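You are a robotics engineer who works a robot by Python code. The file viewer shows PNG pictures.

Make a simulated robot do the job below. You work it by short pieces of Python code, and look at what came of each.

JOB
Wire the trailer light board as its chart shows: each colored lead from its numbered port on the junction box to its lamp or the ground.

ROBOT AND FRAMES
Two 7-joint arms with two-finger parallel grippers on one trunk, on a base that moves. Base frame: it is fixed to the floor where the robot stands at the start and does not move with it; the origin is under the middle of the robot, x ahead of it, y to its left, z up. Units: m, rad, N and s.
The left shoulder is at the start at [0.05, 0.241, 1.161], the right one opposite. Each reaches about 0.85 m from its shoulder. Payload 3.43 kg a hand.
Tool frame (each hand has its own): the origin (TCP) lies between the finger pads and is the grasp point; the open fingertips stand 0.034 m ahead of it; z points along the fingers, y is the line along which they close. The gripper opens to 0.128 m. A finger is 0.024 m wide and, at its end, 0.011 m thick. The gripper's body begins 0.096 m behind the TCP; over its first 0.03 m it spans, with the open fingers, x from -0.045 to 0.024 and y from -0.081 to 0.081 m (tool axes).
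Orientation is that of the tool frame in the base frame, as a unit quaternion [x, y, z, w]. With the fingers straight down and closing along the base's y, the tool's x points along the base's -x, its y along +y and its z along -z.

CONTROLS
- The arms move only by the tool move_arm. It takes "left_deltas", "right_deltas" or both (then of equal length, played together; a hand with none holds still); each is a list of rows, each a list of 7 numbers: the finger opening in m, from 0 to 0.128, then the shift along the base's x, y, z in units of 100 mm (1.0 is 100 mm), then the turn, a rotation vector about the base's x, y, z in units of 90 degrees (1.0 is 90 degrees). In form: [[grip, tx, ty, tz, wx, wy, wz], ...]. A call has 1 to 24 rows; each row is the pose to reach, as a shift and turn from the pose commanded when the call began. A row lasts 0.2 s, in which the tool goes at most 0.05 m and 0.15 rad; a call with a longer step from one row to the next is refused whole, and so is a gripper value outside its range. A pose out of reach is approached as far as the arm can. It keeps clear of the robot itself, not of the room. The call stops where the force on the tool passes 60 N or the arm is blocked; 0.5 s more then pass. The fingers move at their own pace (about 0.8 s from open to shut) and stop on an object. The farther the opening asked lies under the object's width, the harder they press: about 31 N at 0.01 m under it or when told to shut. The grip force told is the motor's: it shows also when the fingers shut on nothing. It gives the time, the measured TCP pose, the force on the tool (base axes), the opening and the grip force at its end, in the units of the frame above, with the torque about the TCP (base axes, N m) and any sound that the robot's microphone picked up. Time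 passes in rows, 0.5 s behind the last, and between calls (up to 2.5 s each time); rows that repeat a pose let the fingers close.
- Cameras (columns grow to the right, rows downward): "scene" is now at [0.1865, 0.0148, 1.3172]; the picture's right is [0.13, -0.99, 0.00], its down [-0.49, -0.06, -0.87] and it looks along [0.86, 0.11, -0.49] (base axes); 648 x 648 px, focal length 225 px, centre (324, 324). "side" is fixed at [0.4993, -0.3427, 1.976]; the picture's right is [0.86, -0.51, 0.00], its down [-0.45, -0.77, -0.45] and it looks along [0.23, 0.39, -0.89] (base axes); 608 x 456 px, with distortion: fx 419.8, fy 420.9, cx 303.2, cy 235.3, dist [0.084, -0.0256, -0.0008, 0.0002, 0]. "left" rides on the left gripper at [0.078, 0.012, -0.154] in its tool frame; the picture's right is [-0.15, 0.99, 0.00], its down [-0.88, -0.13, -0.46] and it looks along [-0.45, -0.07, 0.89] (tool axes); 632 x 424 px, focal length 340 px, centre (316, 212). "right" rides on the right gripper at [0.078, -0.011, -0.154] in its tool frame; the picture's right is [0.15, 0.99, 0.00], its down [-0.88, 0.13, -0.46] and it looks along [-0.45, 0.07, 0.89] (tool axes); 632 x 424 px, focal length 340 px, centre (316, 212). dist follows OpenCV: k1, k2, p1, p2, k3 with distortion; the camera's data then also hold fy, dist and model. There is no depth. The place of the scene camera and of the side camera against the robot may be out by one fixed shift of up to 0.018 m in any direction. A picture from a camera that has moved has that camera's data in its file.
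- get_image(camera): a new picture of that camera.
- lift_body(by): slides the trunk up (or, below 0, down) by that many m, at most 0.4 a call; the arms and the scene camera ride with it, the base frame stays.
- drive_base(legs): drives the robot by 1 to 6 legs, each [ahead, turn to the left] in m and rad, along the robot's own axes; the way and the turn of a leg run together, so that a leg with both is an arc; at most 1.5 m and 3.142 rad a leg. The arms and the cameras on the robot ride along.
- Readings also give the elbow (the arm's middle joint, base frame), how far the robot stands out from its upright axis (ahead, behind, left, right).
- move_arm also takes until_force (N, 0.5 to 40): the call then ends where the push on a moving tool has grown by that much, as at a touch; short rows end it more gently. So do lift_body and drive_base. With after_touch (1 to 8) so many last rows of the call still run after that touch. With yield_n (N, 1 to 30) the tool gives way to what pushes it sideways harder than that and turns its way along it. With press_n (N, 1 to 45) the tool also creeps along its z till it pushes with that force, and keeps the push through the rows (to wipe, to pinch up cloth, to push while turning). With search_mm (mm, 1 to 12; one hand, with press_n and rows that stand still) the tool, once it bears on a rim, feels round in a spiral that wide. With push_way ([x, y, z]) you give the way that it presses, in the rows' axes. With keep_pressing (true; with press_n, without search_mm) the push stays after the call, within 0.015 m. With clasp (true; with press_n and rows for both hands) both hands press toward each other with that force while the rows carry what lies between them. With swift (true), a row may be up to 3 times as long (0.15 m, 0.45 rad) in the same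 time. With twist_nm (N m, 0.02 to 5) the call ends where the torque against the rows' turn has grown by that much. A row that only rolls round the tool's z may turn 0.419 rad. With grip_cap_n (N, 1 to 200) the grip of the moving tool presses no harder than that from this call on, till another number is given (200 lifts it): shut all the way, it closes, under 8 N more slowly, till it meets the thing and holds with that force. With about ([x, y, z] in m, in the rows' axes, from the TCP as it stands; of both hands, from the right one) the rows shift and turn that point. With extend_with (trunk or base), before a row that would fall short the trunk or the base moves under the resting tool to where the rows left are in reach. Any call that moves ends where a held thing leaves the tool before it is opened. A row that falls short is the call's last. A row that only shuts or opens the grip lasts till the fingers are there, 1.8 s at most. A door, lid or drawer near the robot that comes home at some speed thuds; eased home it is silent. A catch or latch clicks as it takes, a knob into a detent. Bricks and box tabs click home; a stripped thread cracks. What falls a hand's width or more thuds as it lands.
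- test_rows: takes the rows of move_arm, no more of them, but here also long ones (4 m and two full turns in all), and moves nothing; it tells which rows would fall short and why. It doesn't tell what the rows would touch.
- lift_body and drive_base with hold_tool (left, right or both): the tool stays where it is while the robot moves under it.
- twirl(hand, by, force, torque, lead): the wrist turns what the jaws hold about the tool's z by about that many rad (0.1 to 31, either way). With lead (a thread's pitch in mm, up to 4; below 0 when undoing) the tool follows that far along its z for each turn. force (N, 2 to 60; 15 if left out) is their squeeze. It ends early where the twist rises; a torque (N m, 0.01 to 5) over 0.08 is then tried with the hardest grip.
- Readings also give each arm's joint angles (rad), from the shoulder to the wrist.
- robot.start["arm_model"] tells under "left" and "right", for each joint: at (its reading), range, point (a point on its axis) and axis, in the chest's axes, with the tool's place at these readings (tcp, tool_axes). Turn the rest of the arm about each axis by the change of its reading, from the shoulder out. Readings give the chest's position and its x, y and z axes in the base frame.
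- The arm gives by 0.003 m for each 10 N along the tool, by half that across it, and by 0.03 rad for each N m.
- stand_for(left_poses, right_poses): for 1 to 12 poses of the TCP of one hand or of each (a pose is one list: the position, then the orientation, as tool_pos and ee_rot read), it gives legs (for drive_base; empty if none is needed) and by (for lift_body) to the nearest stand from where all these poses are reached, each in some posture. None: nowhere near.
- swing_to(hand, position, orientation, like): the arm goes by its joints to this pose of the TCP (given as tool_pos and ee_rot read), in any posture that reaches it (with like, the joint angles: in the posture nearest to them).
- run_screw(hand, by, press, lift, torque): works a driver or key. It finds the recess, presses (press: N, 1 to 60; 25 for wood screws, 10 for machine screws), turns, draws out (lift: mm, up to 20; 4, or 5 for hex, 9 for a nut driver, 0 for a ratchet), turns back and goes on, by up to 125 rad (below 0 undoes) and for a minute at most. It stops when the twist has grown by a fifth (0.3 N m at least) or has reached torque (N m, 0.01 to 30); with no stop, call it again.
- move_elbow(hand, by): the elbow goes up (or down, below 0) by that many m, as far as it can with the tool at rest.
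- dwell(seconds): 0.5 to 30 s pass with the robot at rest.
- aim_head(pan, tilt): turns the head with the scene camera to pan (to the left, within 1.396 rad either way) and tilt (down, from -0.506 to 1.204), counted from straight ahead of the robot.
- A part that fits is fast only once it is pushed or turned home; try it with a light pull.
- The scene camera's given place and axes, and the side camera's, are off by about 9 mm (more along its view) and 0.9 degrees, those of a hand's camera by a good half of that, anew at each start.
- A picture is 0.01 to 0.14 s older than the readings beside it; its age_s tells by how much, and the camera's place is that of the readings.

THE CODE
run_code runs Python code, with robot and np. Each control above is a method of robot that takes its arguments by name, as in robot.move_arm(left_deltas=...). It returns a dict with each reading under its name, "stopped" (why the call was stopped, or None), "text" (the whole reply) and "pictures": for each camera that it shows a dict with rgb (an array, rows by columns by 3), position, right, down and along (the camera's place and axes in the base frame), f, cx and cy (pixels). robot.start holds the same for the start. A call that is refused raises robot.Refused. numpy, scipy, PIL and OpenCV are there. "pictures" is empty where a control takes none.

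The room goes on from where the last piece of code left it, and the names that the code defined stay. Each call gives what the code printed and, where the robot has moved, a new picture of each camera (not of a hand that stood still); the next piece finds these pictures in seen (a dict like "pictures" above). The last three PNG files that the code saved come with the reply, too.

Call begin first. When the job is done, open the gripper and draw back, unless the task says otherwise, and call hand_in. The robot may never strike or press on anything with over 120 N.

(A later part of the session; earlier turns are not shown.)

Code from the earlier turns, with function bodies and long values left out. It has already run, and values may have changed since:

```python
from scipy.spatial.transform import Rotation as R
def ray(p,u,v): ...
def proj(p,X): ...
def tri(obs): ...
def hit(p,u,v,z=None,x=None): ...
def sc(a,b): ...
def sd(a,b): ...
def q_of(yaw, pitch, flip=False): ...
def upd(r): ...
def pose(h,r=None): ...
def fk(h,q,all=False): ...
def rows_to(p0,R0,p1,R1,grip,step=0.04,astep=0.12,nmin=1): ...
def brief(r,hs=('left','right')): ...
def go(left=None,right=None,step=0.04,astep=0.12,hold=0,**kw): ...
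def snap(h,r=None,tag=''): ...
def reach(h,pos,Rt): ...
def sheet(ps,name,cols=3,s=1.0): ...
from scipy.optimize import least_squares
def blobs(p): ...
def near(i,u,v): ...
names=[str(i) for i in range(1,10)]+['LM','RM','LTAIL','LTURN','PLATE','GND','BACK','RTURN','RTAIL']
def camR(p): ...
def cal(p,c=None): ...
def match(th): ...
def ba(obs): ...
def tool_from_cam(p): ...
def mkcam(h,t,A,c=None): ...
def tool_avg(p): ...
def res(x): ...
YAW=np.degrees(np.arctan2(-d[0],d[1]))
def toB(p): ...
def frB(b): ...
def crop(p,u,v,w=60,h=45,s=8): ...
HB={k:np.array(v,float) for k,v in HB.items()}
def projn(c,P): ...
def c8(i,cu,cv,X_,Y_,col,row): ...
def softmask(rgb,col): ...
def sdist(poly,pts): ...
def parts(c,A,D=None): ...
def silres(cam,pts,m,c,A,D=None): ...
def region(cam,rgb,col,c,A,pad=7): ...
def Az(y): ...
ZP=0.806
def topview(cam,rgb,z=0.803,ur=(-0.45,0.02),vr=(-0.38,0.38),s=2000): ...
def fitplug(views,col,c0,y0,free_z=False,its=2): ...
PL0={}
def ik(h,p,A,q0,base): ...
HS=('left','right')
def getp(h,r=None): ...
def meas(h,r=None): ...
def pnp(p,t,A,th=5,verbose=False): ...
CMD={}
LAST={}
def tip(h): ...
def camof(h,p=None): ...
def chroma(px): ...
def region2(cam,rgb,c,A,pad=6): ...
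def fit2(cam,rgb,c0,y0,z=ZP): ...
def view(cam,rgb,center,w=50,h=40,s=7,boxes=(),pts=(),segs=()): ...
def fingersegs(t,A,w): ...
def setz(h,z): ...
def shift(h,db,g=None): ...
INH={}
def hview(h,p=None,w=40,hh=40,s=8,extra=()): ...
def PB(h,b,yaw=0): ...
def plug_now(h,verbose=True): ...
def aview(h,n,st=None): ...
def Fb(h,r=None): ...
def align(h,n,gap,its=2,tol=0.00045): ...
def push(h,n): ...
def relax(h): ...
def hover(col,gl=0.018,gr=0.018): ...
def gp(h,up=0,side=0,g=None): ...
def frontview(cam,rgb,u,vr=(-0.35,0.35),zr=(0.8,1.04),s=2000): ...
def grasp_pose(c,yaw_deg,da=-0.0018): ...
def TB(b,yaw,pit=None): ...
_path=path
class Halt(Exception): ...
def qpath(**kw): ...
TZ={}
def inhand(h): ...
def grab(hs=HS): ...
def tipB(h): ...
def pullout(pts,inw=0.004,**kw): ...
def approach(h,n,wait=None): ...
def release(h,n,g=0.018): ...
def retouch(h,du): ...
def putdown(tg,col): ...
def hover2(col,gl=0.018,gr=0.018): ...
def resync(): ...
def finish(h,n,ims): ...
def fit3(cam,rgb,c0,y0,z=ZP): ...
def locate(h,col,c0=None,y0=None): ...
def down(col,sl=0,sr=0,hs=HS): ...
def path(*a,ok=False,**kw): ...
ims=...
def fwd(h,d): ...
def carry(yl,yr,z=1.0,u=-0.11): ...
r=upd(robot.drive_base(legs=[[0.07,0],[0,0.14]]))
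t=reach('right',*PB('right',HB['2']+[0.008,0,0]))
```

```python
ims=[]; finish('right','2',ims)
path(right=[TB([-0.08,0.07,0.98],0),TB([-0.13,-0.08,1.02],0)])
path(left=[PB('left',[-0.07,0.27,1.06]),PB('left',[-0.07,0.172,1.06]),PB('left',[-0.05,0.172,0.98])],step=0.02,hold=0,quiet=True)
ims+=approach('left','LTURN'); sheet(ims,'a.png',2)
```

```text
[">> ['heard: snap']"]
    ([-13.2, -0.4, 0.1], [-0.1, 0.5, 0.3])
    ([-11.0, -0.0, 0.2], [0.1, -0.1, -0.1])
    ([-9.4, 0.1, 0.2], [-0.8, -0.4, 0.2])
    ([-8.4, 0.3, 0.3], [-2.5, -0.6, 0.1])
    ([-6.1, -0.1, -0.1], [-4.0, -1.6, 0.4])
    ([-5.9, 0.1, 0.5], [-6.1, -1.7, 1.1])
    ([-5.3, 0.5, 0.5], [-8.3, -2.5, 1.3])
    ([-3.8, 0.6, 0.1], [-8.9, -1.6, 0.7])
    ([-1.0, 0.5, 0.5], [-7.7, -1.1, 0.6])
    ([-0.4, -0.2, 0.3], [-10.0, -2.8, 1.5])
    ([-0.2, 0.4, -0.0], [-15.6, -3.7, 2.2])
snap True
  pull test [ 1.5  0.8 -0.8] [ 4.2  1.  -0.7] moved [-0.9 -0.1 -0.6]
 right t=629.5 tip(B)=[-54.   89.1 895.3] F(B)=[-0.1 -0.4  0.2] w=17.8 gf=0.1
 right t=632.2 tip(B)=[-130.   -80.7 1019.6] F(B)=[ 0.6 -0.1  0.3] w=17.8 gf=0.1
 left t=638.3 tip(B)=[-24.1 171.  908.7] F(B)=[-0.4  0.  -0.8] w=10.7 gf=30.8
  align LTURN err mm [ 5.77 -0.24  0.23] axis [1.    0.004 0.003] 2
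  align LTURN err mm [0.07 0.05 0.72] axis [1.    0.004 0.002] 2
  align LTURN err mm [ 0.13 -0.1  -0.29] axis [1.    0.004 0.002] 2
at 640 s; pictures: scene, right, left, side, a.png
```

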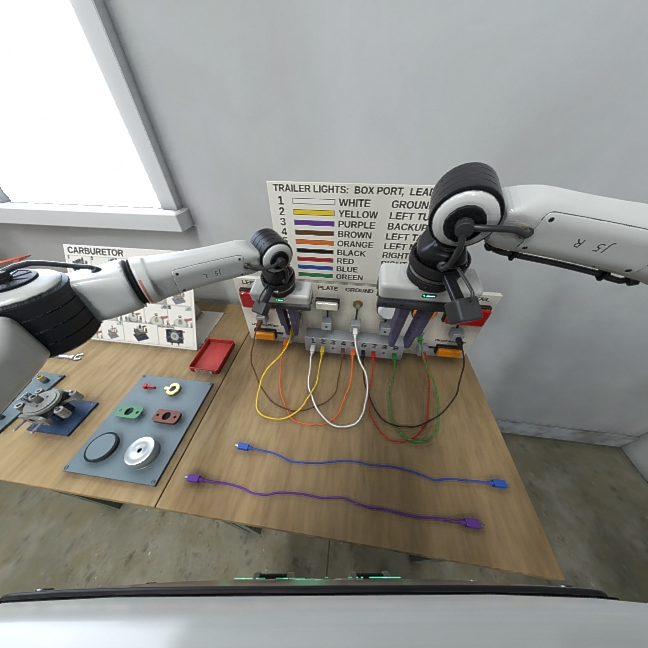

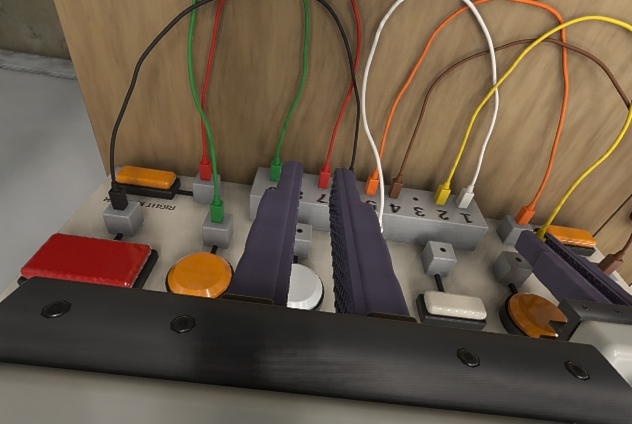

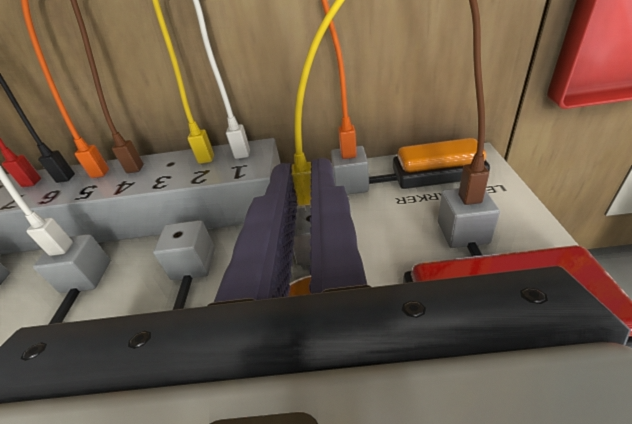

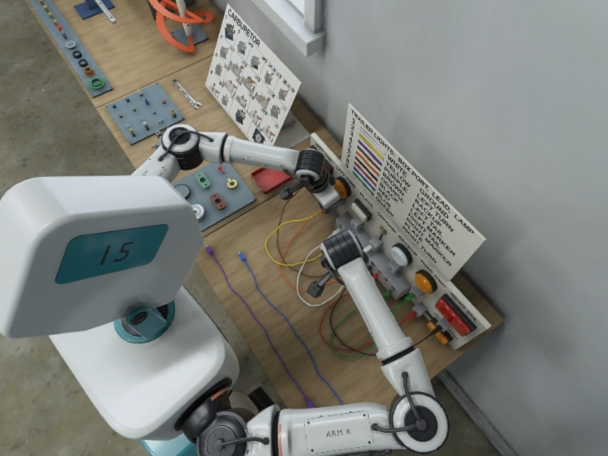

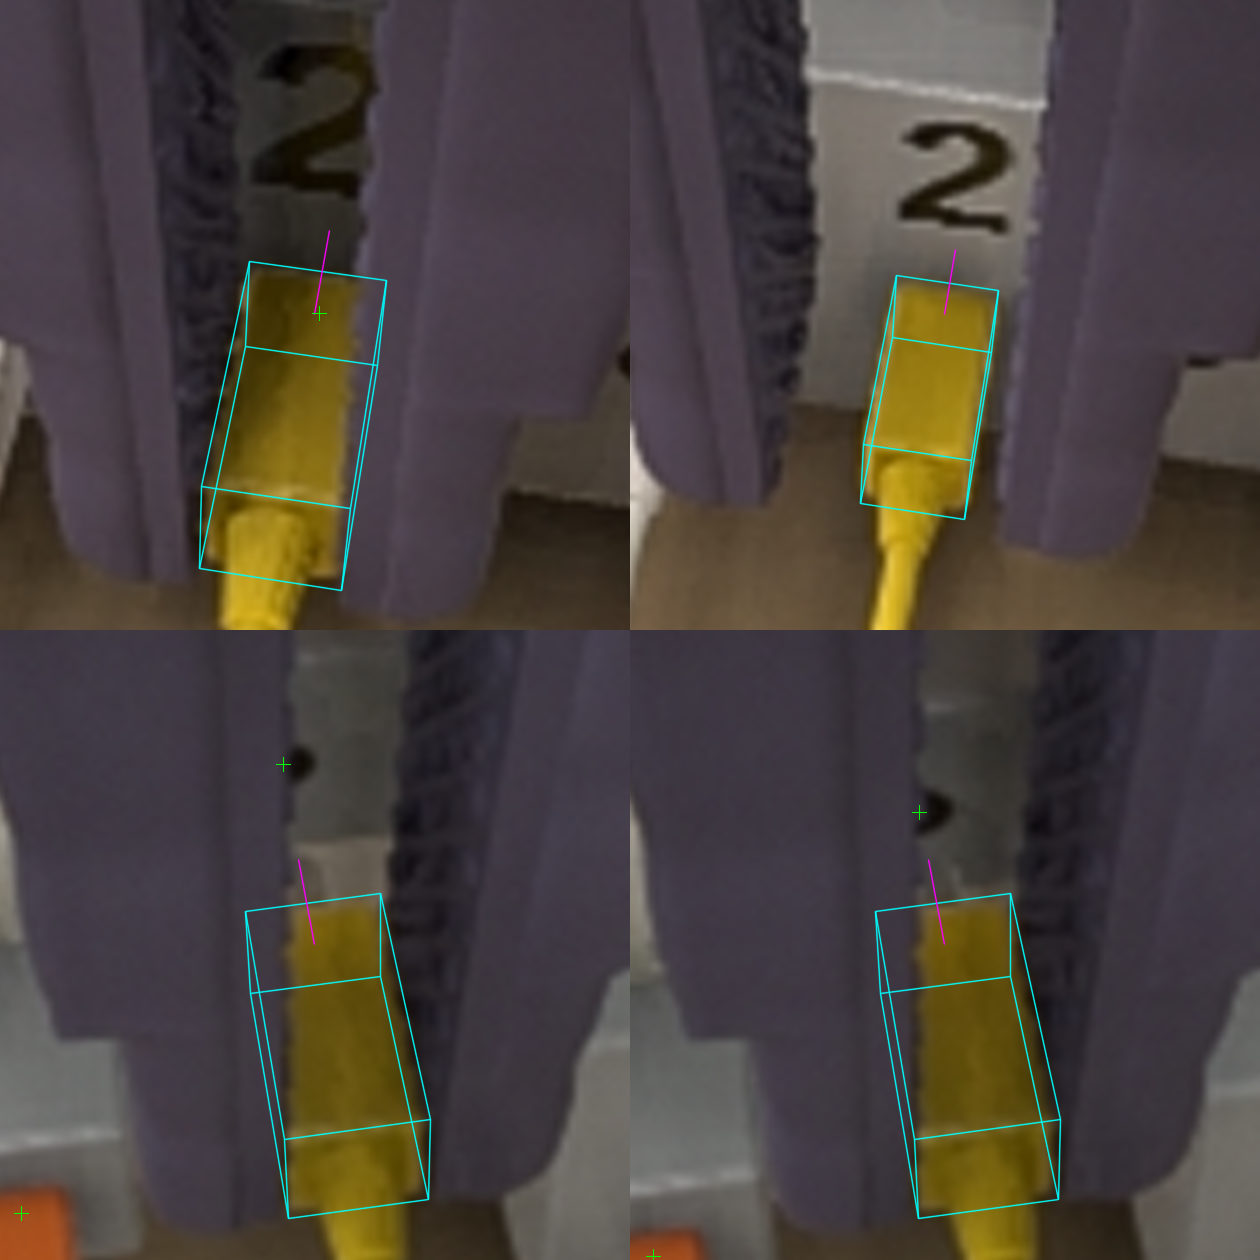

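```python
ims=[]; finish('left','LTURN',ims)
path(left=[TB([-0.11,0.22,1.02],0),TB([-0.16,0.29,1.0],50)],right=[TB([-0.14,-0.14,1.02],0),TB([-0.17,-0.22,1.0],-35)],hold=0,quiet=True)
r=upd(robot.drive_base(legs=[[0,-0.135],[-0.06,0]])); print(r['stopped'],r['robot x, y, heading']); resync()
ims+=hover2('blue'); sheet(ims,'a.png',2)
```

```text
[">> ['heard: snap']"]
    ([-11.8, -0.4, 0.4], [-0.1, 0.1, -0.2])
    ([-10.3, -0.7, 0.6], [0.4, 0.3, -0.1])
    ([-7.9, -0.2, -0.5], [-0.9, -0.5, -1.4])
    ([-6.8, -0.2, -0.6], [-2.7, -0.6, -0.7])
    ([-5.4, -0.2, -0.5], [-5.0, -0.8, -2.0])
    ([-4.8, -0.2, -0.5], [-6.8, 0.4, -0.7])
    ([-3.7, -0.1, -0.3], [-9.1, 0.8, -1.0])
    ([-0.3, -0.5, -0.9], [-8.3, -0.5, -0.5])
    ([0.7, -0.2, -0.6], [-8.6, -0.6, -0.2])
    ([0.5, -0.1, -0.4], [-13.3, 0.3, -0.5])
snap True
  pull test [-0.5 -0.1 -0.8] [ 3.8 -1.7 -1.5] moved [ 0.   0.  -0.1]
 left t=656.6 tip(B)=[-41.  172.5 968.2] F(B)=[-0.9 -0.1 -0.7] w=18.0 gf=0.0
None [0.2369, -0.0434, 0.085]
 left t=664.3 tip(B)=[-289.1  231.2  841.3] F(B)=[ 0.1  0.1 -0.2] w=18.0 gf=0.0
 right t=664.3 tip(B)=[-289.7 -305.6  842.1] F(B)=[-0.3  0.6 -0.6] w=17.8 gf=0.1
 fit left blue [-289.2  230.9  806. ] 87.6 0.126
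 fit right blue [-289.7 -305.   806. ] -88.6 0.104
at 664 s; pictures: scene, right, left, side, a.png
```

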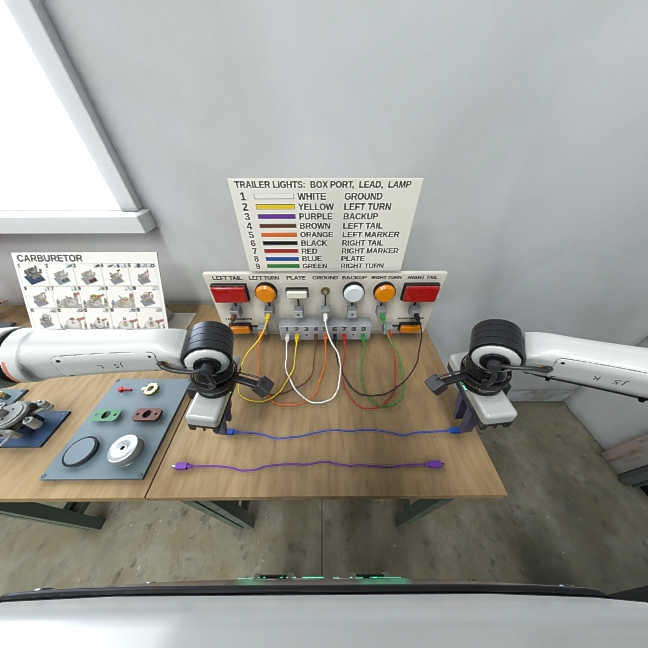

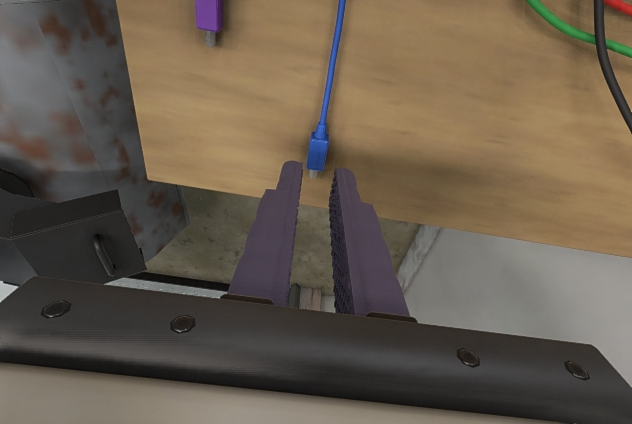

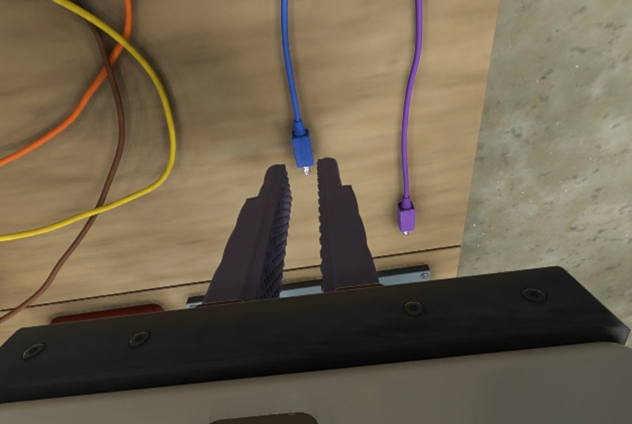

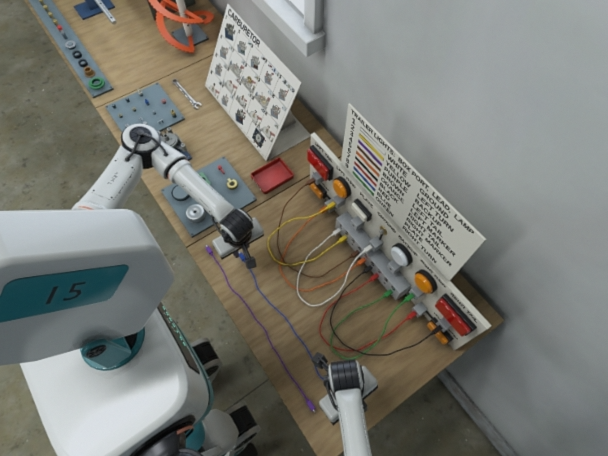

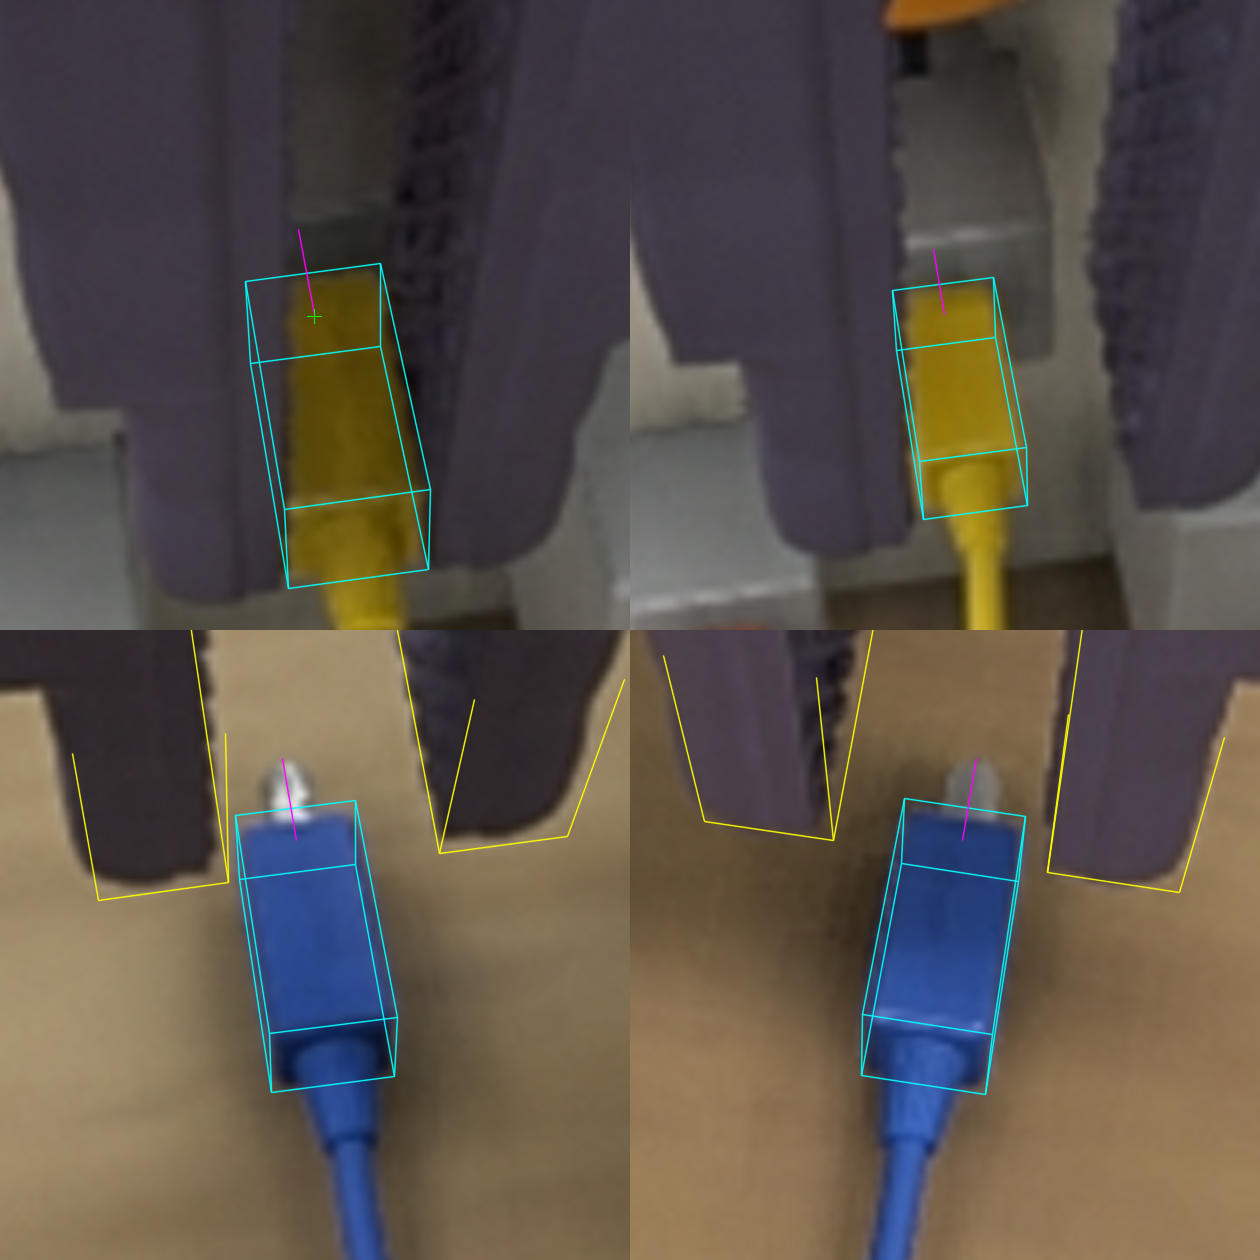

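```python
ims=down('blue',0,0)
if max(TZ.values())<0.8015: ims=grab()
sheet(ims,'a.png',2)
```

```text
fit left blue [-289.2  230.9  806. ] 87.5 0.116
 fit right blue [-288.4 -305.3  806. ] -88.9 0.112
 touch left True corner z 799.7 [-0.  -0.1  0.7]
 touch right True corner z 800.0 [ 0.  -0.7 -0.6]
 left t=674.5 tip(B)=[-289.1  228.6  802.4] F(B)=[ 0.2  0.1 -0.6] w=10.8 gf=31.0
 right t=674.5 tip(B)=[-289.  -304.   802.7] F(B)=[0.1 0.3 0.7] w=10.9 gf=30.8
 in hand left [-3.1849  0.3    31.4149]
 in hand right [-1.8484  0.8    31.2388]
 left t=677.3 tip(B)=[-292.2  225.4  825.2] F(B)=[-0.1  0.1  0.6] w=10.8 gf=31.1
 right t=677.3 tip(B)=[-291.9 -300.2  824.8] F(B)=[0.7 0.6 0.3] w=10.9 gf=30.8
at 677 s; pictures: scene, right, left, side, a.png
```

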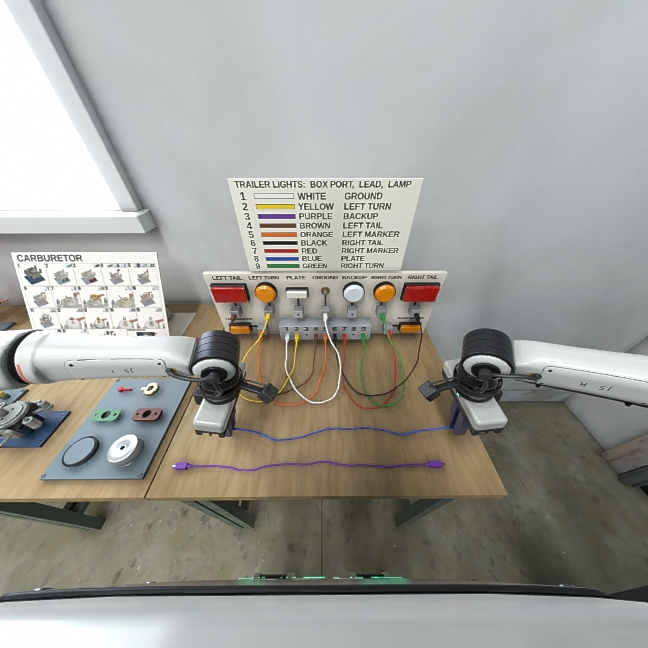

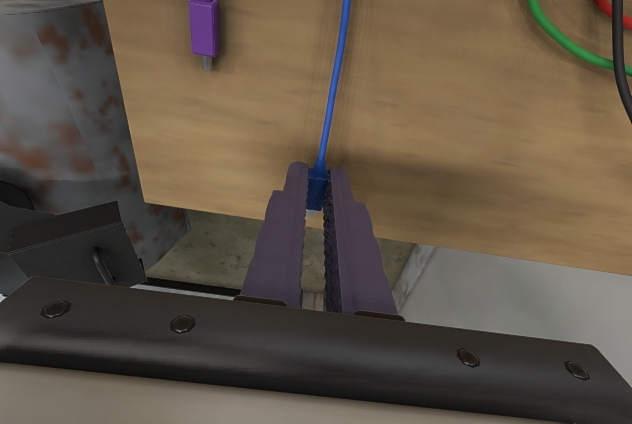

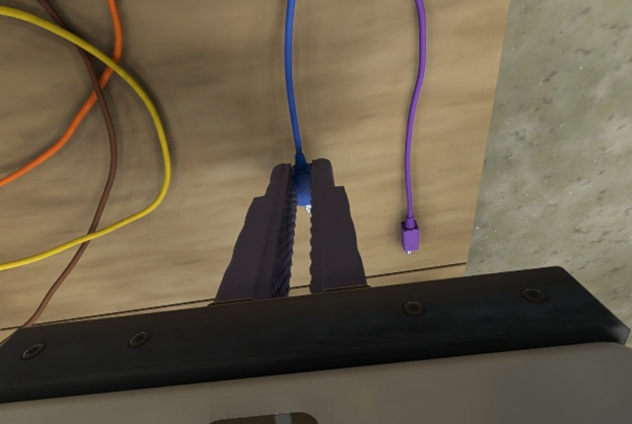

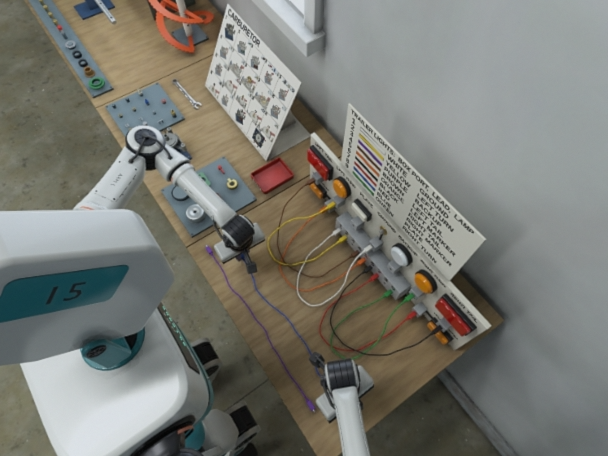

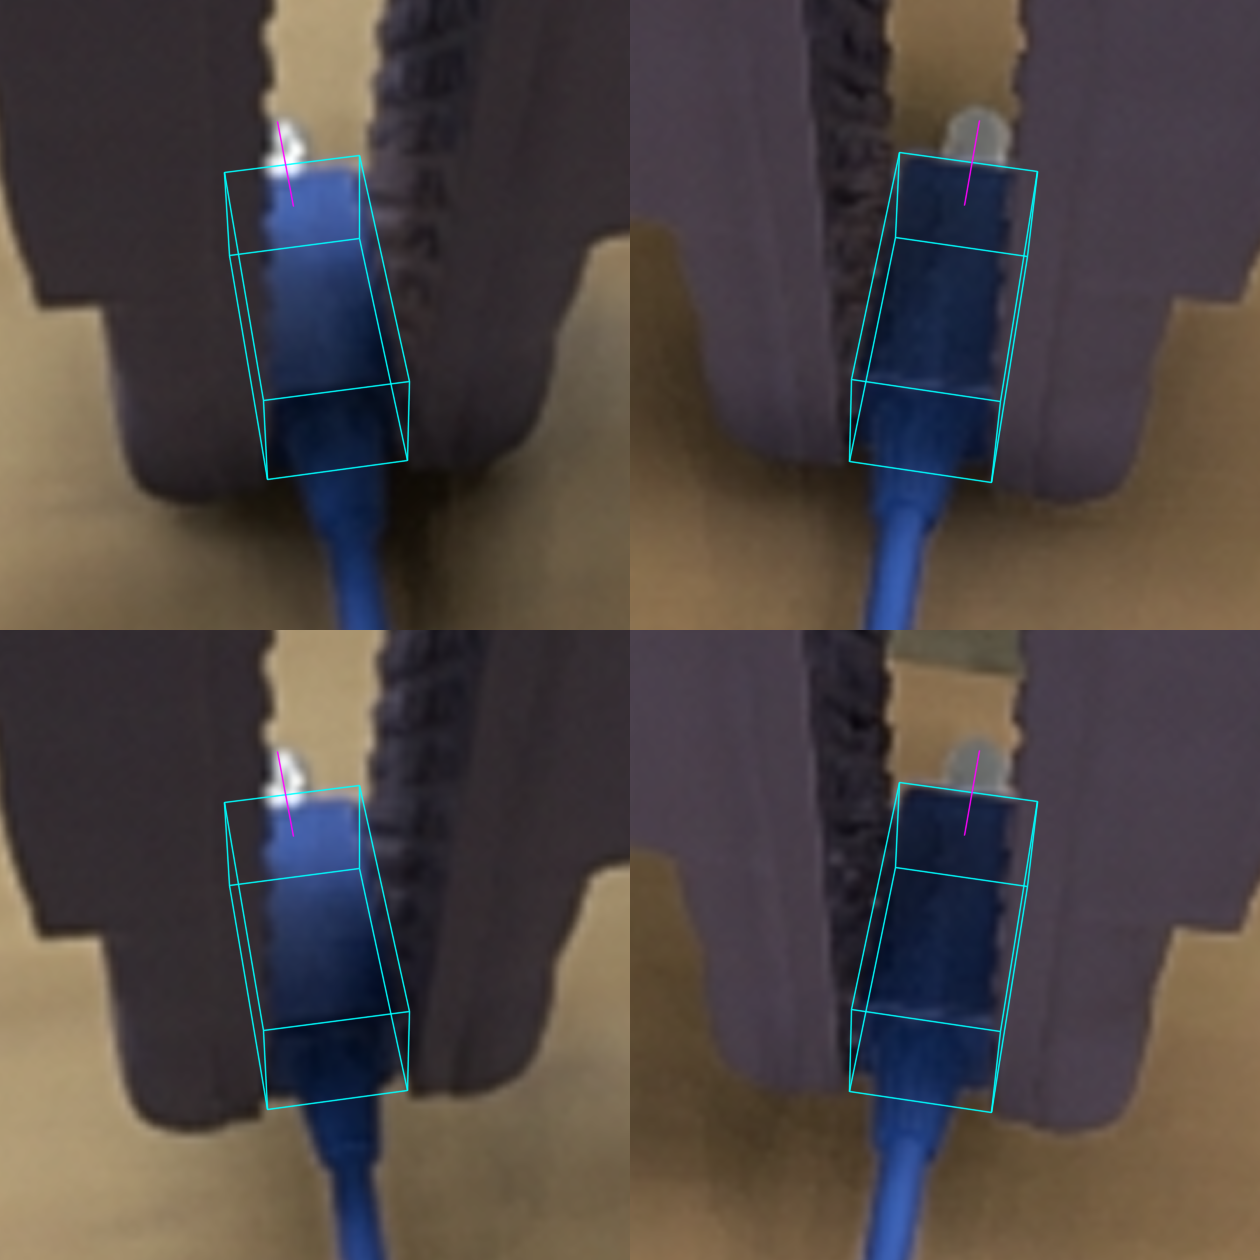

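```python
fwd('right',0.0007)
path(left=[shift('left',[0,-0.003,0.075])],right=[shift('right',[0,0.003,0.075])],step=0.015,hold=0,quiet=True)
path(left=[TB([-0.29,0.215,0.94],90),TB([-0.29,0.215,0.94],90),TB([-0.29,0.215,0.92],90)],
     right=[TB([-0.27,-0.27,0.97],-85),TB([-0.21,-0.17,1.0],-45),PB('right',[-0.10,-0.09,0.98])],hold=1)
t=reach('right',*PB('right',HB['8']+[0.008,0,0])); print(t)
if 'every row' in t: sheet(approach('right','8'),'a.png',2)
```

```text
left t=683.3 tip(B)=[-289.4  214.6  919.7] F(B)=[ 0.9  0.4 -0.9] w=10.8 gf=30.0
 right t=683.3 tip(B)=[-113.1  -91.3  976.2] F(B)=[ 0.2  0.4 -0.5] w=10.9 gf=31.0
every row is in reach
 right t=686.8 tip(B)=[-36.  -89.8 833.9] F(B)=[ 0.5  0.3 -0.7] w=10.9 gf=31.4
  align 8 err mm [ 5.38 -0.56  0.26] axis [ 1.    -0.002  0.002] 1
  align 8 err mm [-0.26  0.8  -0.09] axis [ 1.    -0.002  0.002] 1
  align 8 err mm [ 0.64  1.25 -2.32] axis [1.    0.003 0.002] 2
at 688 s; pictures: scene, right, left, side, a.png
```

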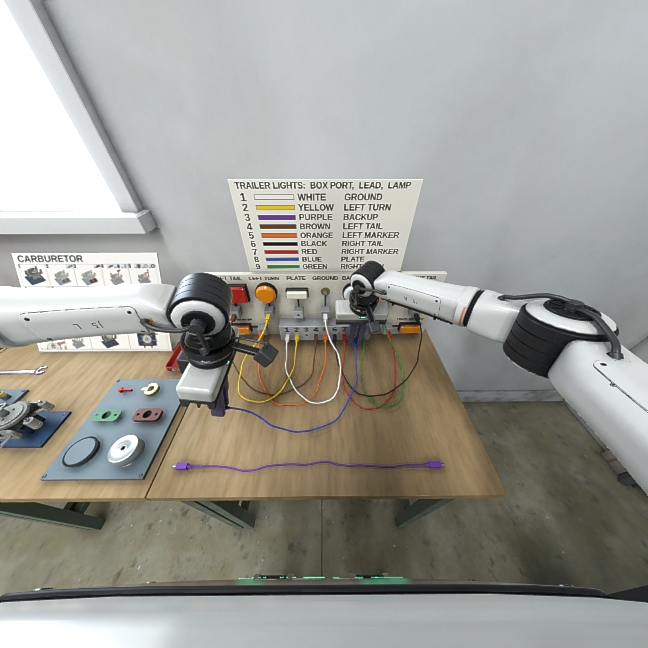

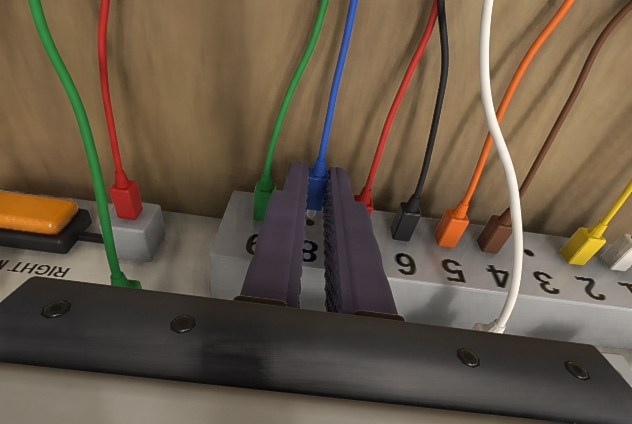

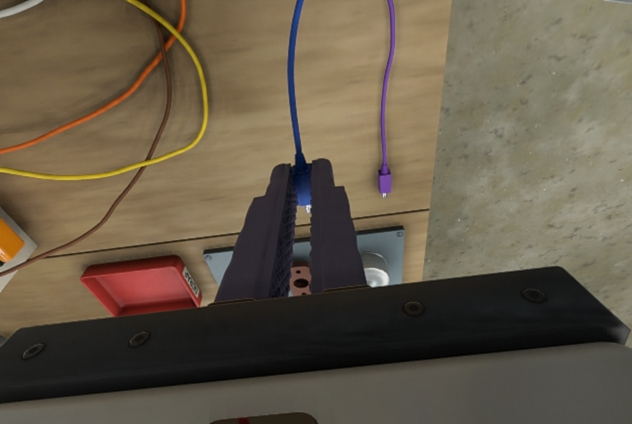

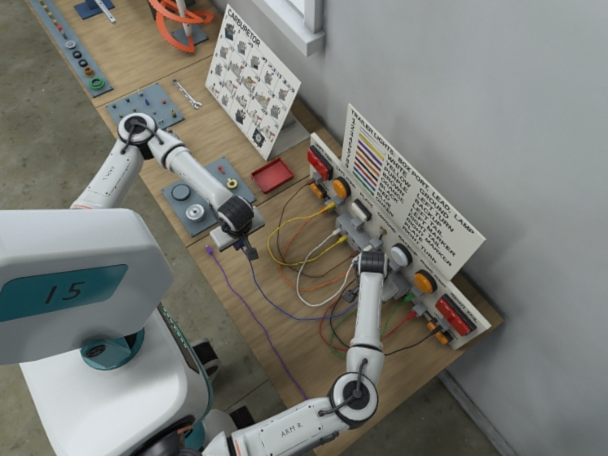

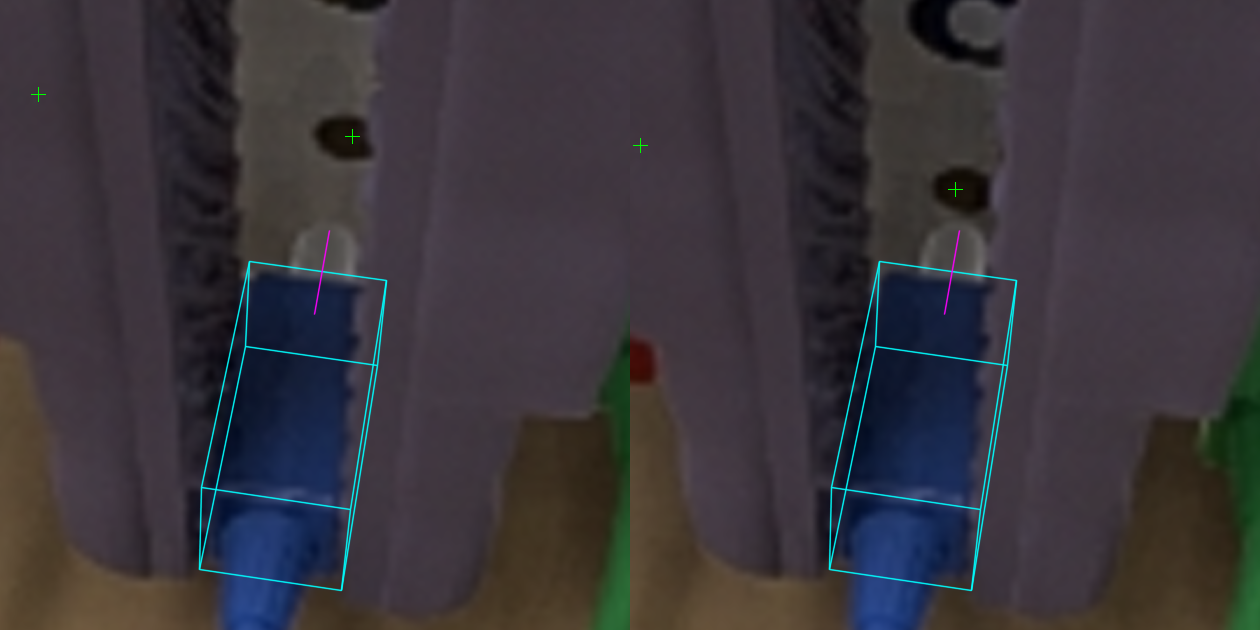

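```python
p=LAST['right']; t,A=tool_avg(p); print(pnp(p,t,A,verbose=True)[2])
cl,Al=INH['right']; print('raw',(toB(t+A@cl+(A@Al)[:,0]*0.012)-HB['8'])*1000)
t0,R0=CMD['right']; A0=R0.as_matrix(); print('cmd',(toB(t0+A0@cl+(A0@Al)[:,0]*0.012)-HB['8'])*1000)
FREE={'3','8','PLATE','BACK'}
def pnp(p,t,A,th=3.5,verbose=False):
    b=blobs(p); b=b[~np.isnan(b).any(1)]
    nm=[n for n in names if n in FREE]
    if len(b)==0 or not nm: return t,A,[]
    W=np.array([frB(HB[n]) for n in nm]); x=np.zeros(6); used=[]
    for thr in (th,1.2):
        cam=mkcam(p['h'],t+x[:3],R.from_rotvec(x[3:]).as_matrix()@A); uv=projn(cam,W); ok=(W-cam['position'])@cam['along']>0.05
        D=np.linalg.norm(uv[:,None]-b[None,:,:2],axis=2); k=D.argmin(1); m=(D.min(1)<thr)&ok
        if m.sum()==0: return t,A,[]
        f=lambda x:np.r_[((projn(mkcam(p['h'],t+x[:3],R.from_rotvec(x[3:]).as_matrix()@A),W[m])-b[k[m],:2])/0.3).ravel(),x[:3]/0.0005,x[3:]/0.001]
        s=least_squares(f,x,x_scale=0.001,loss='soft_l1',f_scale=2); x=s.x; used=[n for n,z in zip(nm,m) if z]
    if verbose: print('pnp',p['h'],used,x*1000)
    return t+x[:3],R.from_rotvec(x[3:]).as_matrix()@A,used
f,ax,st=plug_now('right'); print((f-HB['8'])*1000,ax)
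sheet([aview('right','8',st)],'a.png',1)
```

```text
pnp right ['1', '3'] [-0.9001 -0.6411  0.8528 -0.1293 -0.0169  5.1393] 0.5279207902117493
['1', '3']
raw [-15.6877  -0.8164   1.1532]
cmd [-16.9301   0.4923  -0.1259]
pnp right ['3'] [-0.4016  0.3605  0.0511  0.0737  0.0414  0.2656]
[-16.0597  -0.4162   1.2036] [ 1.     -0.0024  0.0016]
at 688 s; pictures: a.png
```

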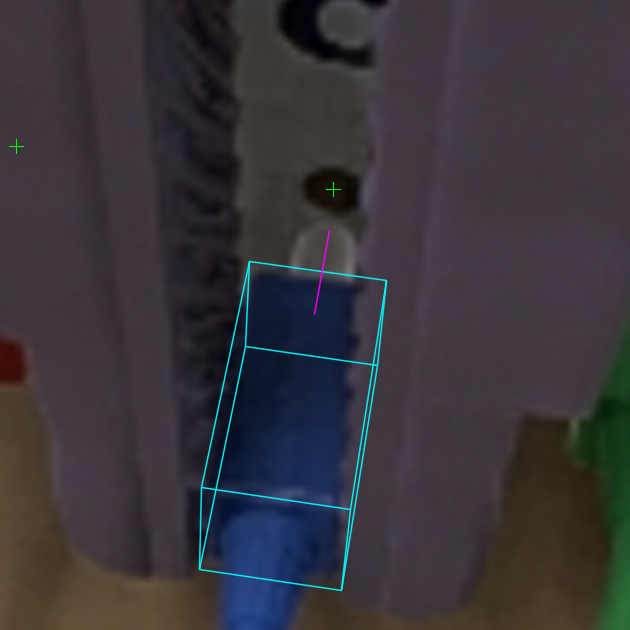

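```python
path(right=[shift('right',[0,0.0003,-0.001])],hold=2,blend=0,quiet=True)
f,ax,st=plug_now('right'); e=(f-HB['8'])*1000; print(e)
ims=[aview('right','8',st)]
if abs(e[1])<0.9 and abs(e[2])<1.0:
    FREE.discard('8'); finish('right','8',ims)
    path(right=[TB([-0.09,-0.10,0.98],0),TB([-0.15,-0.2,1.0],0)])
else: sheet(ims,'a.png',1)
```

```text
pnp right ['3'] [ 0.6316 -0.5506 -0.0699 -0.0992 -0.0555 -0.3815]
[-15.607    0.1946  -0.7676]
    [">> ['heard: snap']"]
    ([-12.7, -0.5, -0.8], [0.3, -0.1, -0.1])
    ([-9.9, 0.2, -0.9], [-0.1, 0.3, -0.0])
    ([-8.4, -0.6, -1.1], [-0.8, -0.3, -0.1])
    ([-7.1, -1.0, -1.0], [-3.5, 0.1, -0.1])
    ([-6.3, -1.5, -0.6], [-4.9, -0.0, 0.5])
    ([-4.8, 0.6, -0.4], [-6.7, -1.8, 1.1])
    ([-4.2, -1.1, -1.3], [-9.0, -1.6, 1.6])
    ([-3.3, 0.1, -0.2], [-8.1, -1.5, 1.2])
    ([0.1, 0.3, 0.5], [-8.0, -1.3, 1.4])
    ([0.1, 0.9, -0.0], [-12.3, -2.1, 1.9])
snap True
  pull test [-0.2 -0.3 -0.1] [ 3.9  0.3 -1.4] moved [ 0.2 -0.  -0.7]
 right t=705.8 tip(B)=[-53.6 -91.1 896. ] F(B)=[ 0.  -0.7  0.4] w=17.9 gf=0.0
 right t=708.0 tip(B)=[-149.9 -198.9  999.7] F(B)=[-0.4  0.  -0.1] w=17.9 gf=0.1
at 708 s; pictures: scene, right, side, a.png
```

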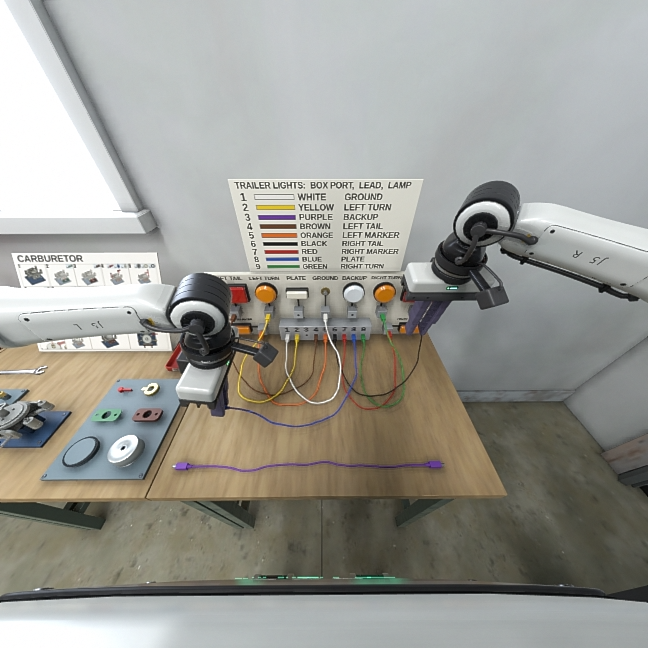

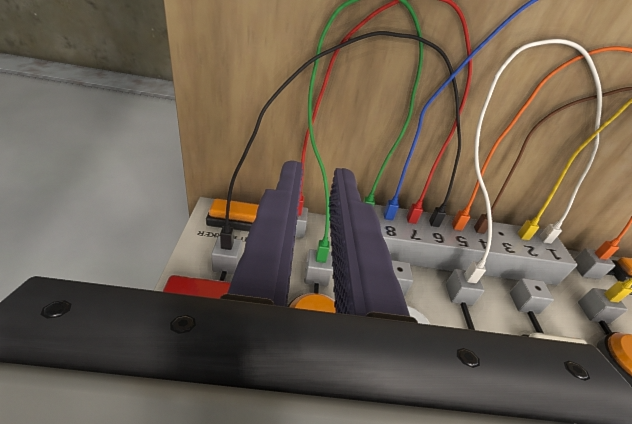

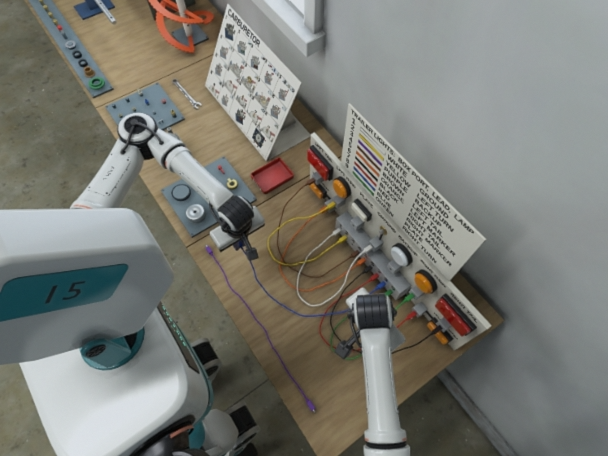

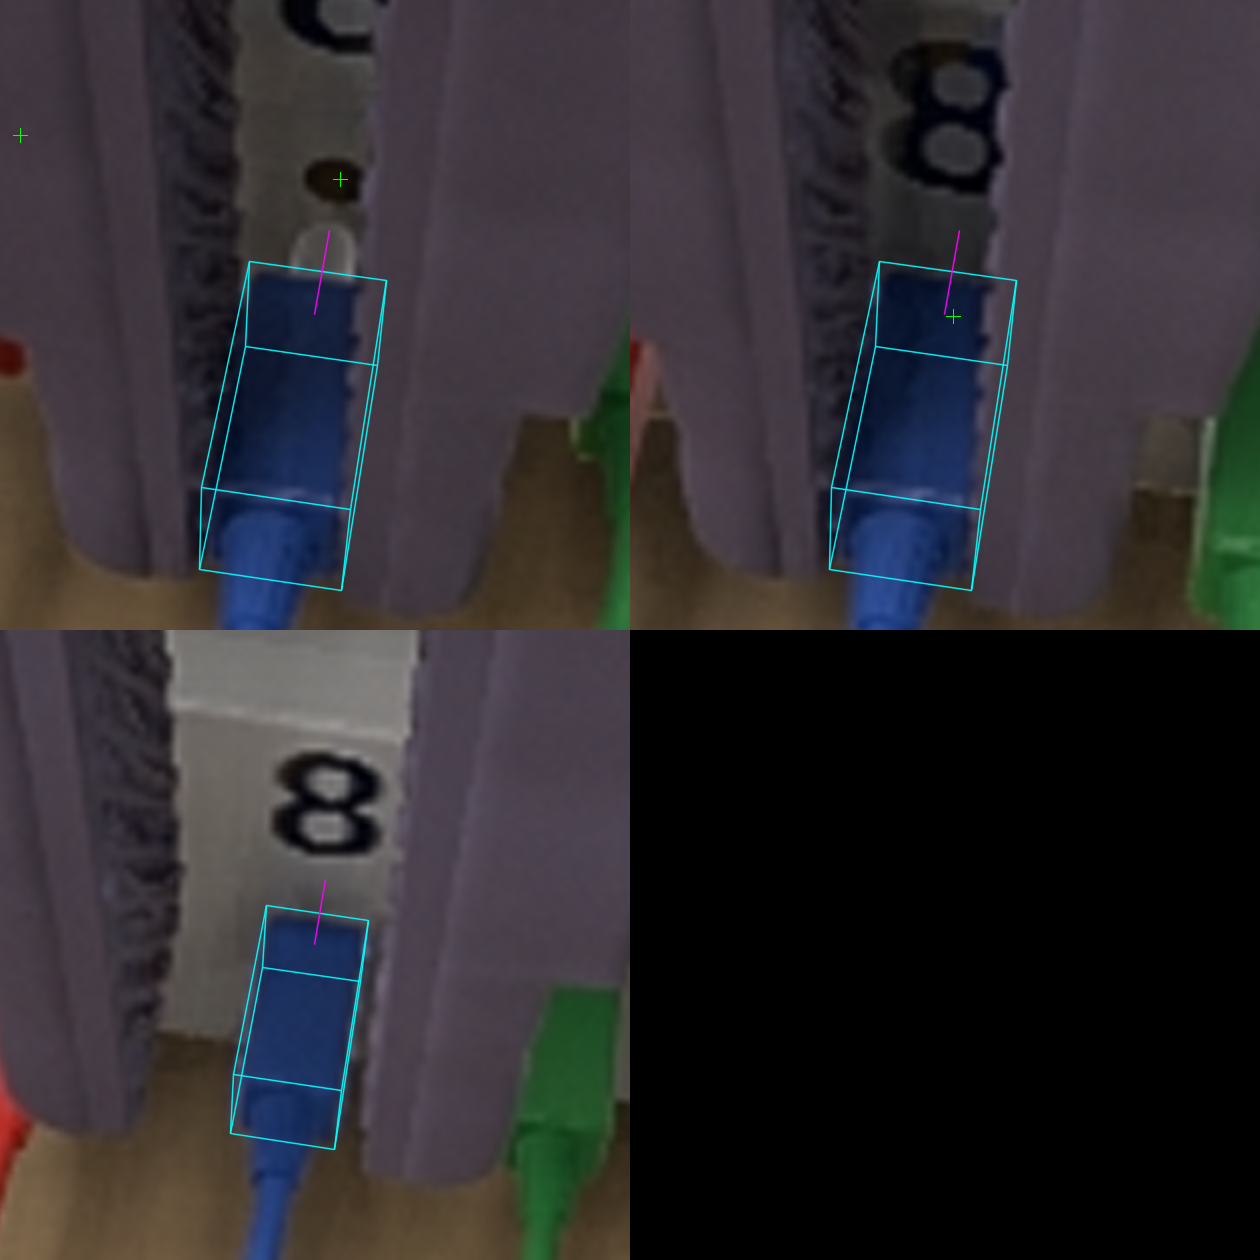

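```python
ims=putdown({'left':(-0.285,0.228,90)},'blue')
path(left=[shift('left',[0,0.02,0.04]),TB([-0.31,0.29,0.89],90)],right=[TB([-0.22,-0.23,0.97],-45),TB([-0.31,-0.23,0.90],-90)],hold=0,quiet=True)
PL0['purple','L']=(frB([-0.3605,0.3085,ZP]),np.radians(YAW+91)); PL0['purple','R']=(frB([-0.3595,-0.229,ZP]),np.radians(YAW-92))
path(left=[TB([-0.3605,0.3085,0.848],91)],right=[TB([-0.3595,-0.229,0.848],-92)],hold=2)
ims+=[locate(h,'purple') for h in HS]; sheet(ims,'a.png',3)
```

```text
down left True 802.4
 left t=716.9 tip(B)=[-284.7  227.8  838. ] F(B)=[ 0.3 -0.8 -0.1] w=18.0 gf=0.0
 fit left blue [-285.7  230.7  806. ] 83.4 0.125
 left t=722.0 tip(B)=[-361.2  308.1  847.6] F(B)=[-0.4  0.6  0.2] w=18.0 gf=0.0
 right t=722.0 tip(B)=[-359.8 -228.9  848.3] F(B)=[-0.2  0.   0.3] w=17.9 gf=0.0
 fit left purple [-360.8  307.5  806. ] 89.9 0.115
 fit right purple [-360.1 -231.2  806. ] -90.7 0.1
at 722 s; pictures: scene, right, left, side, a.png
```

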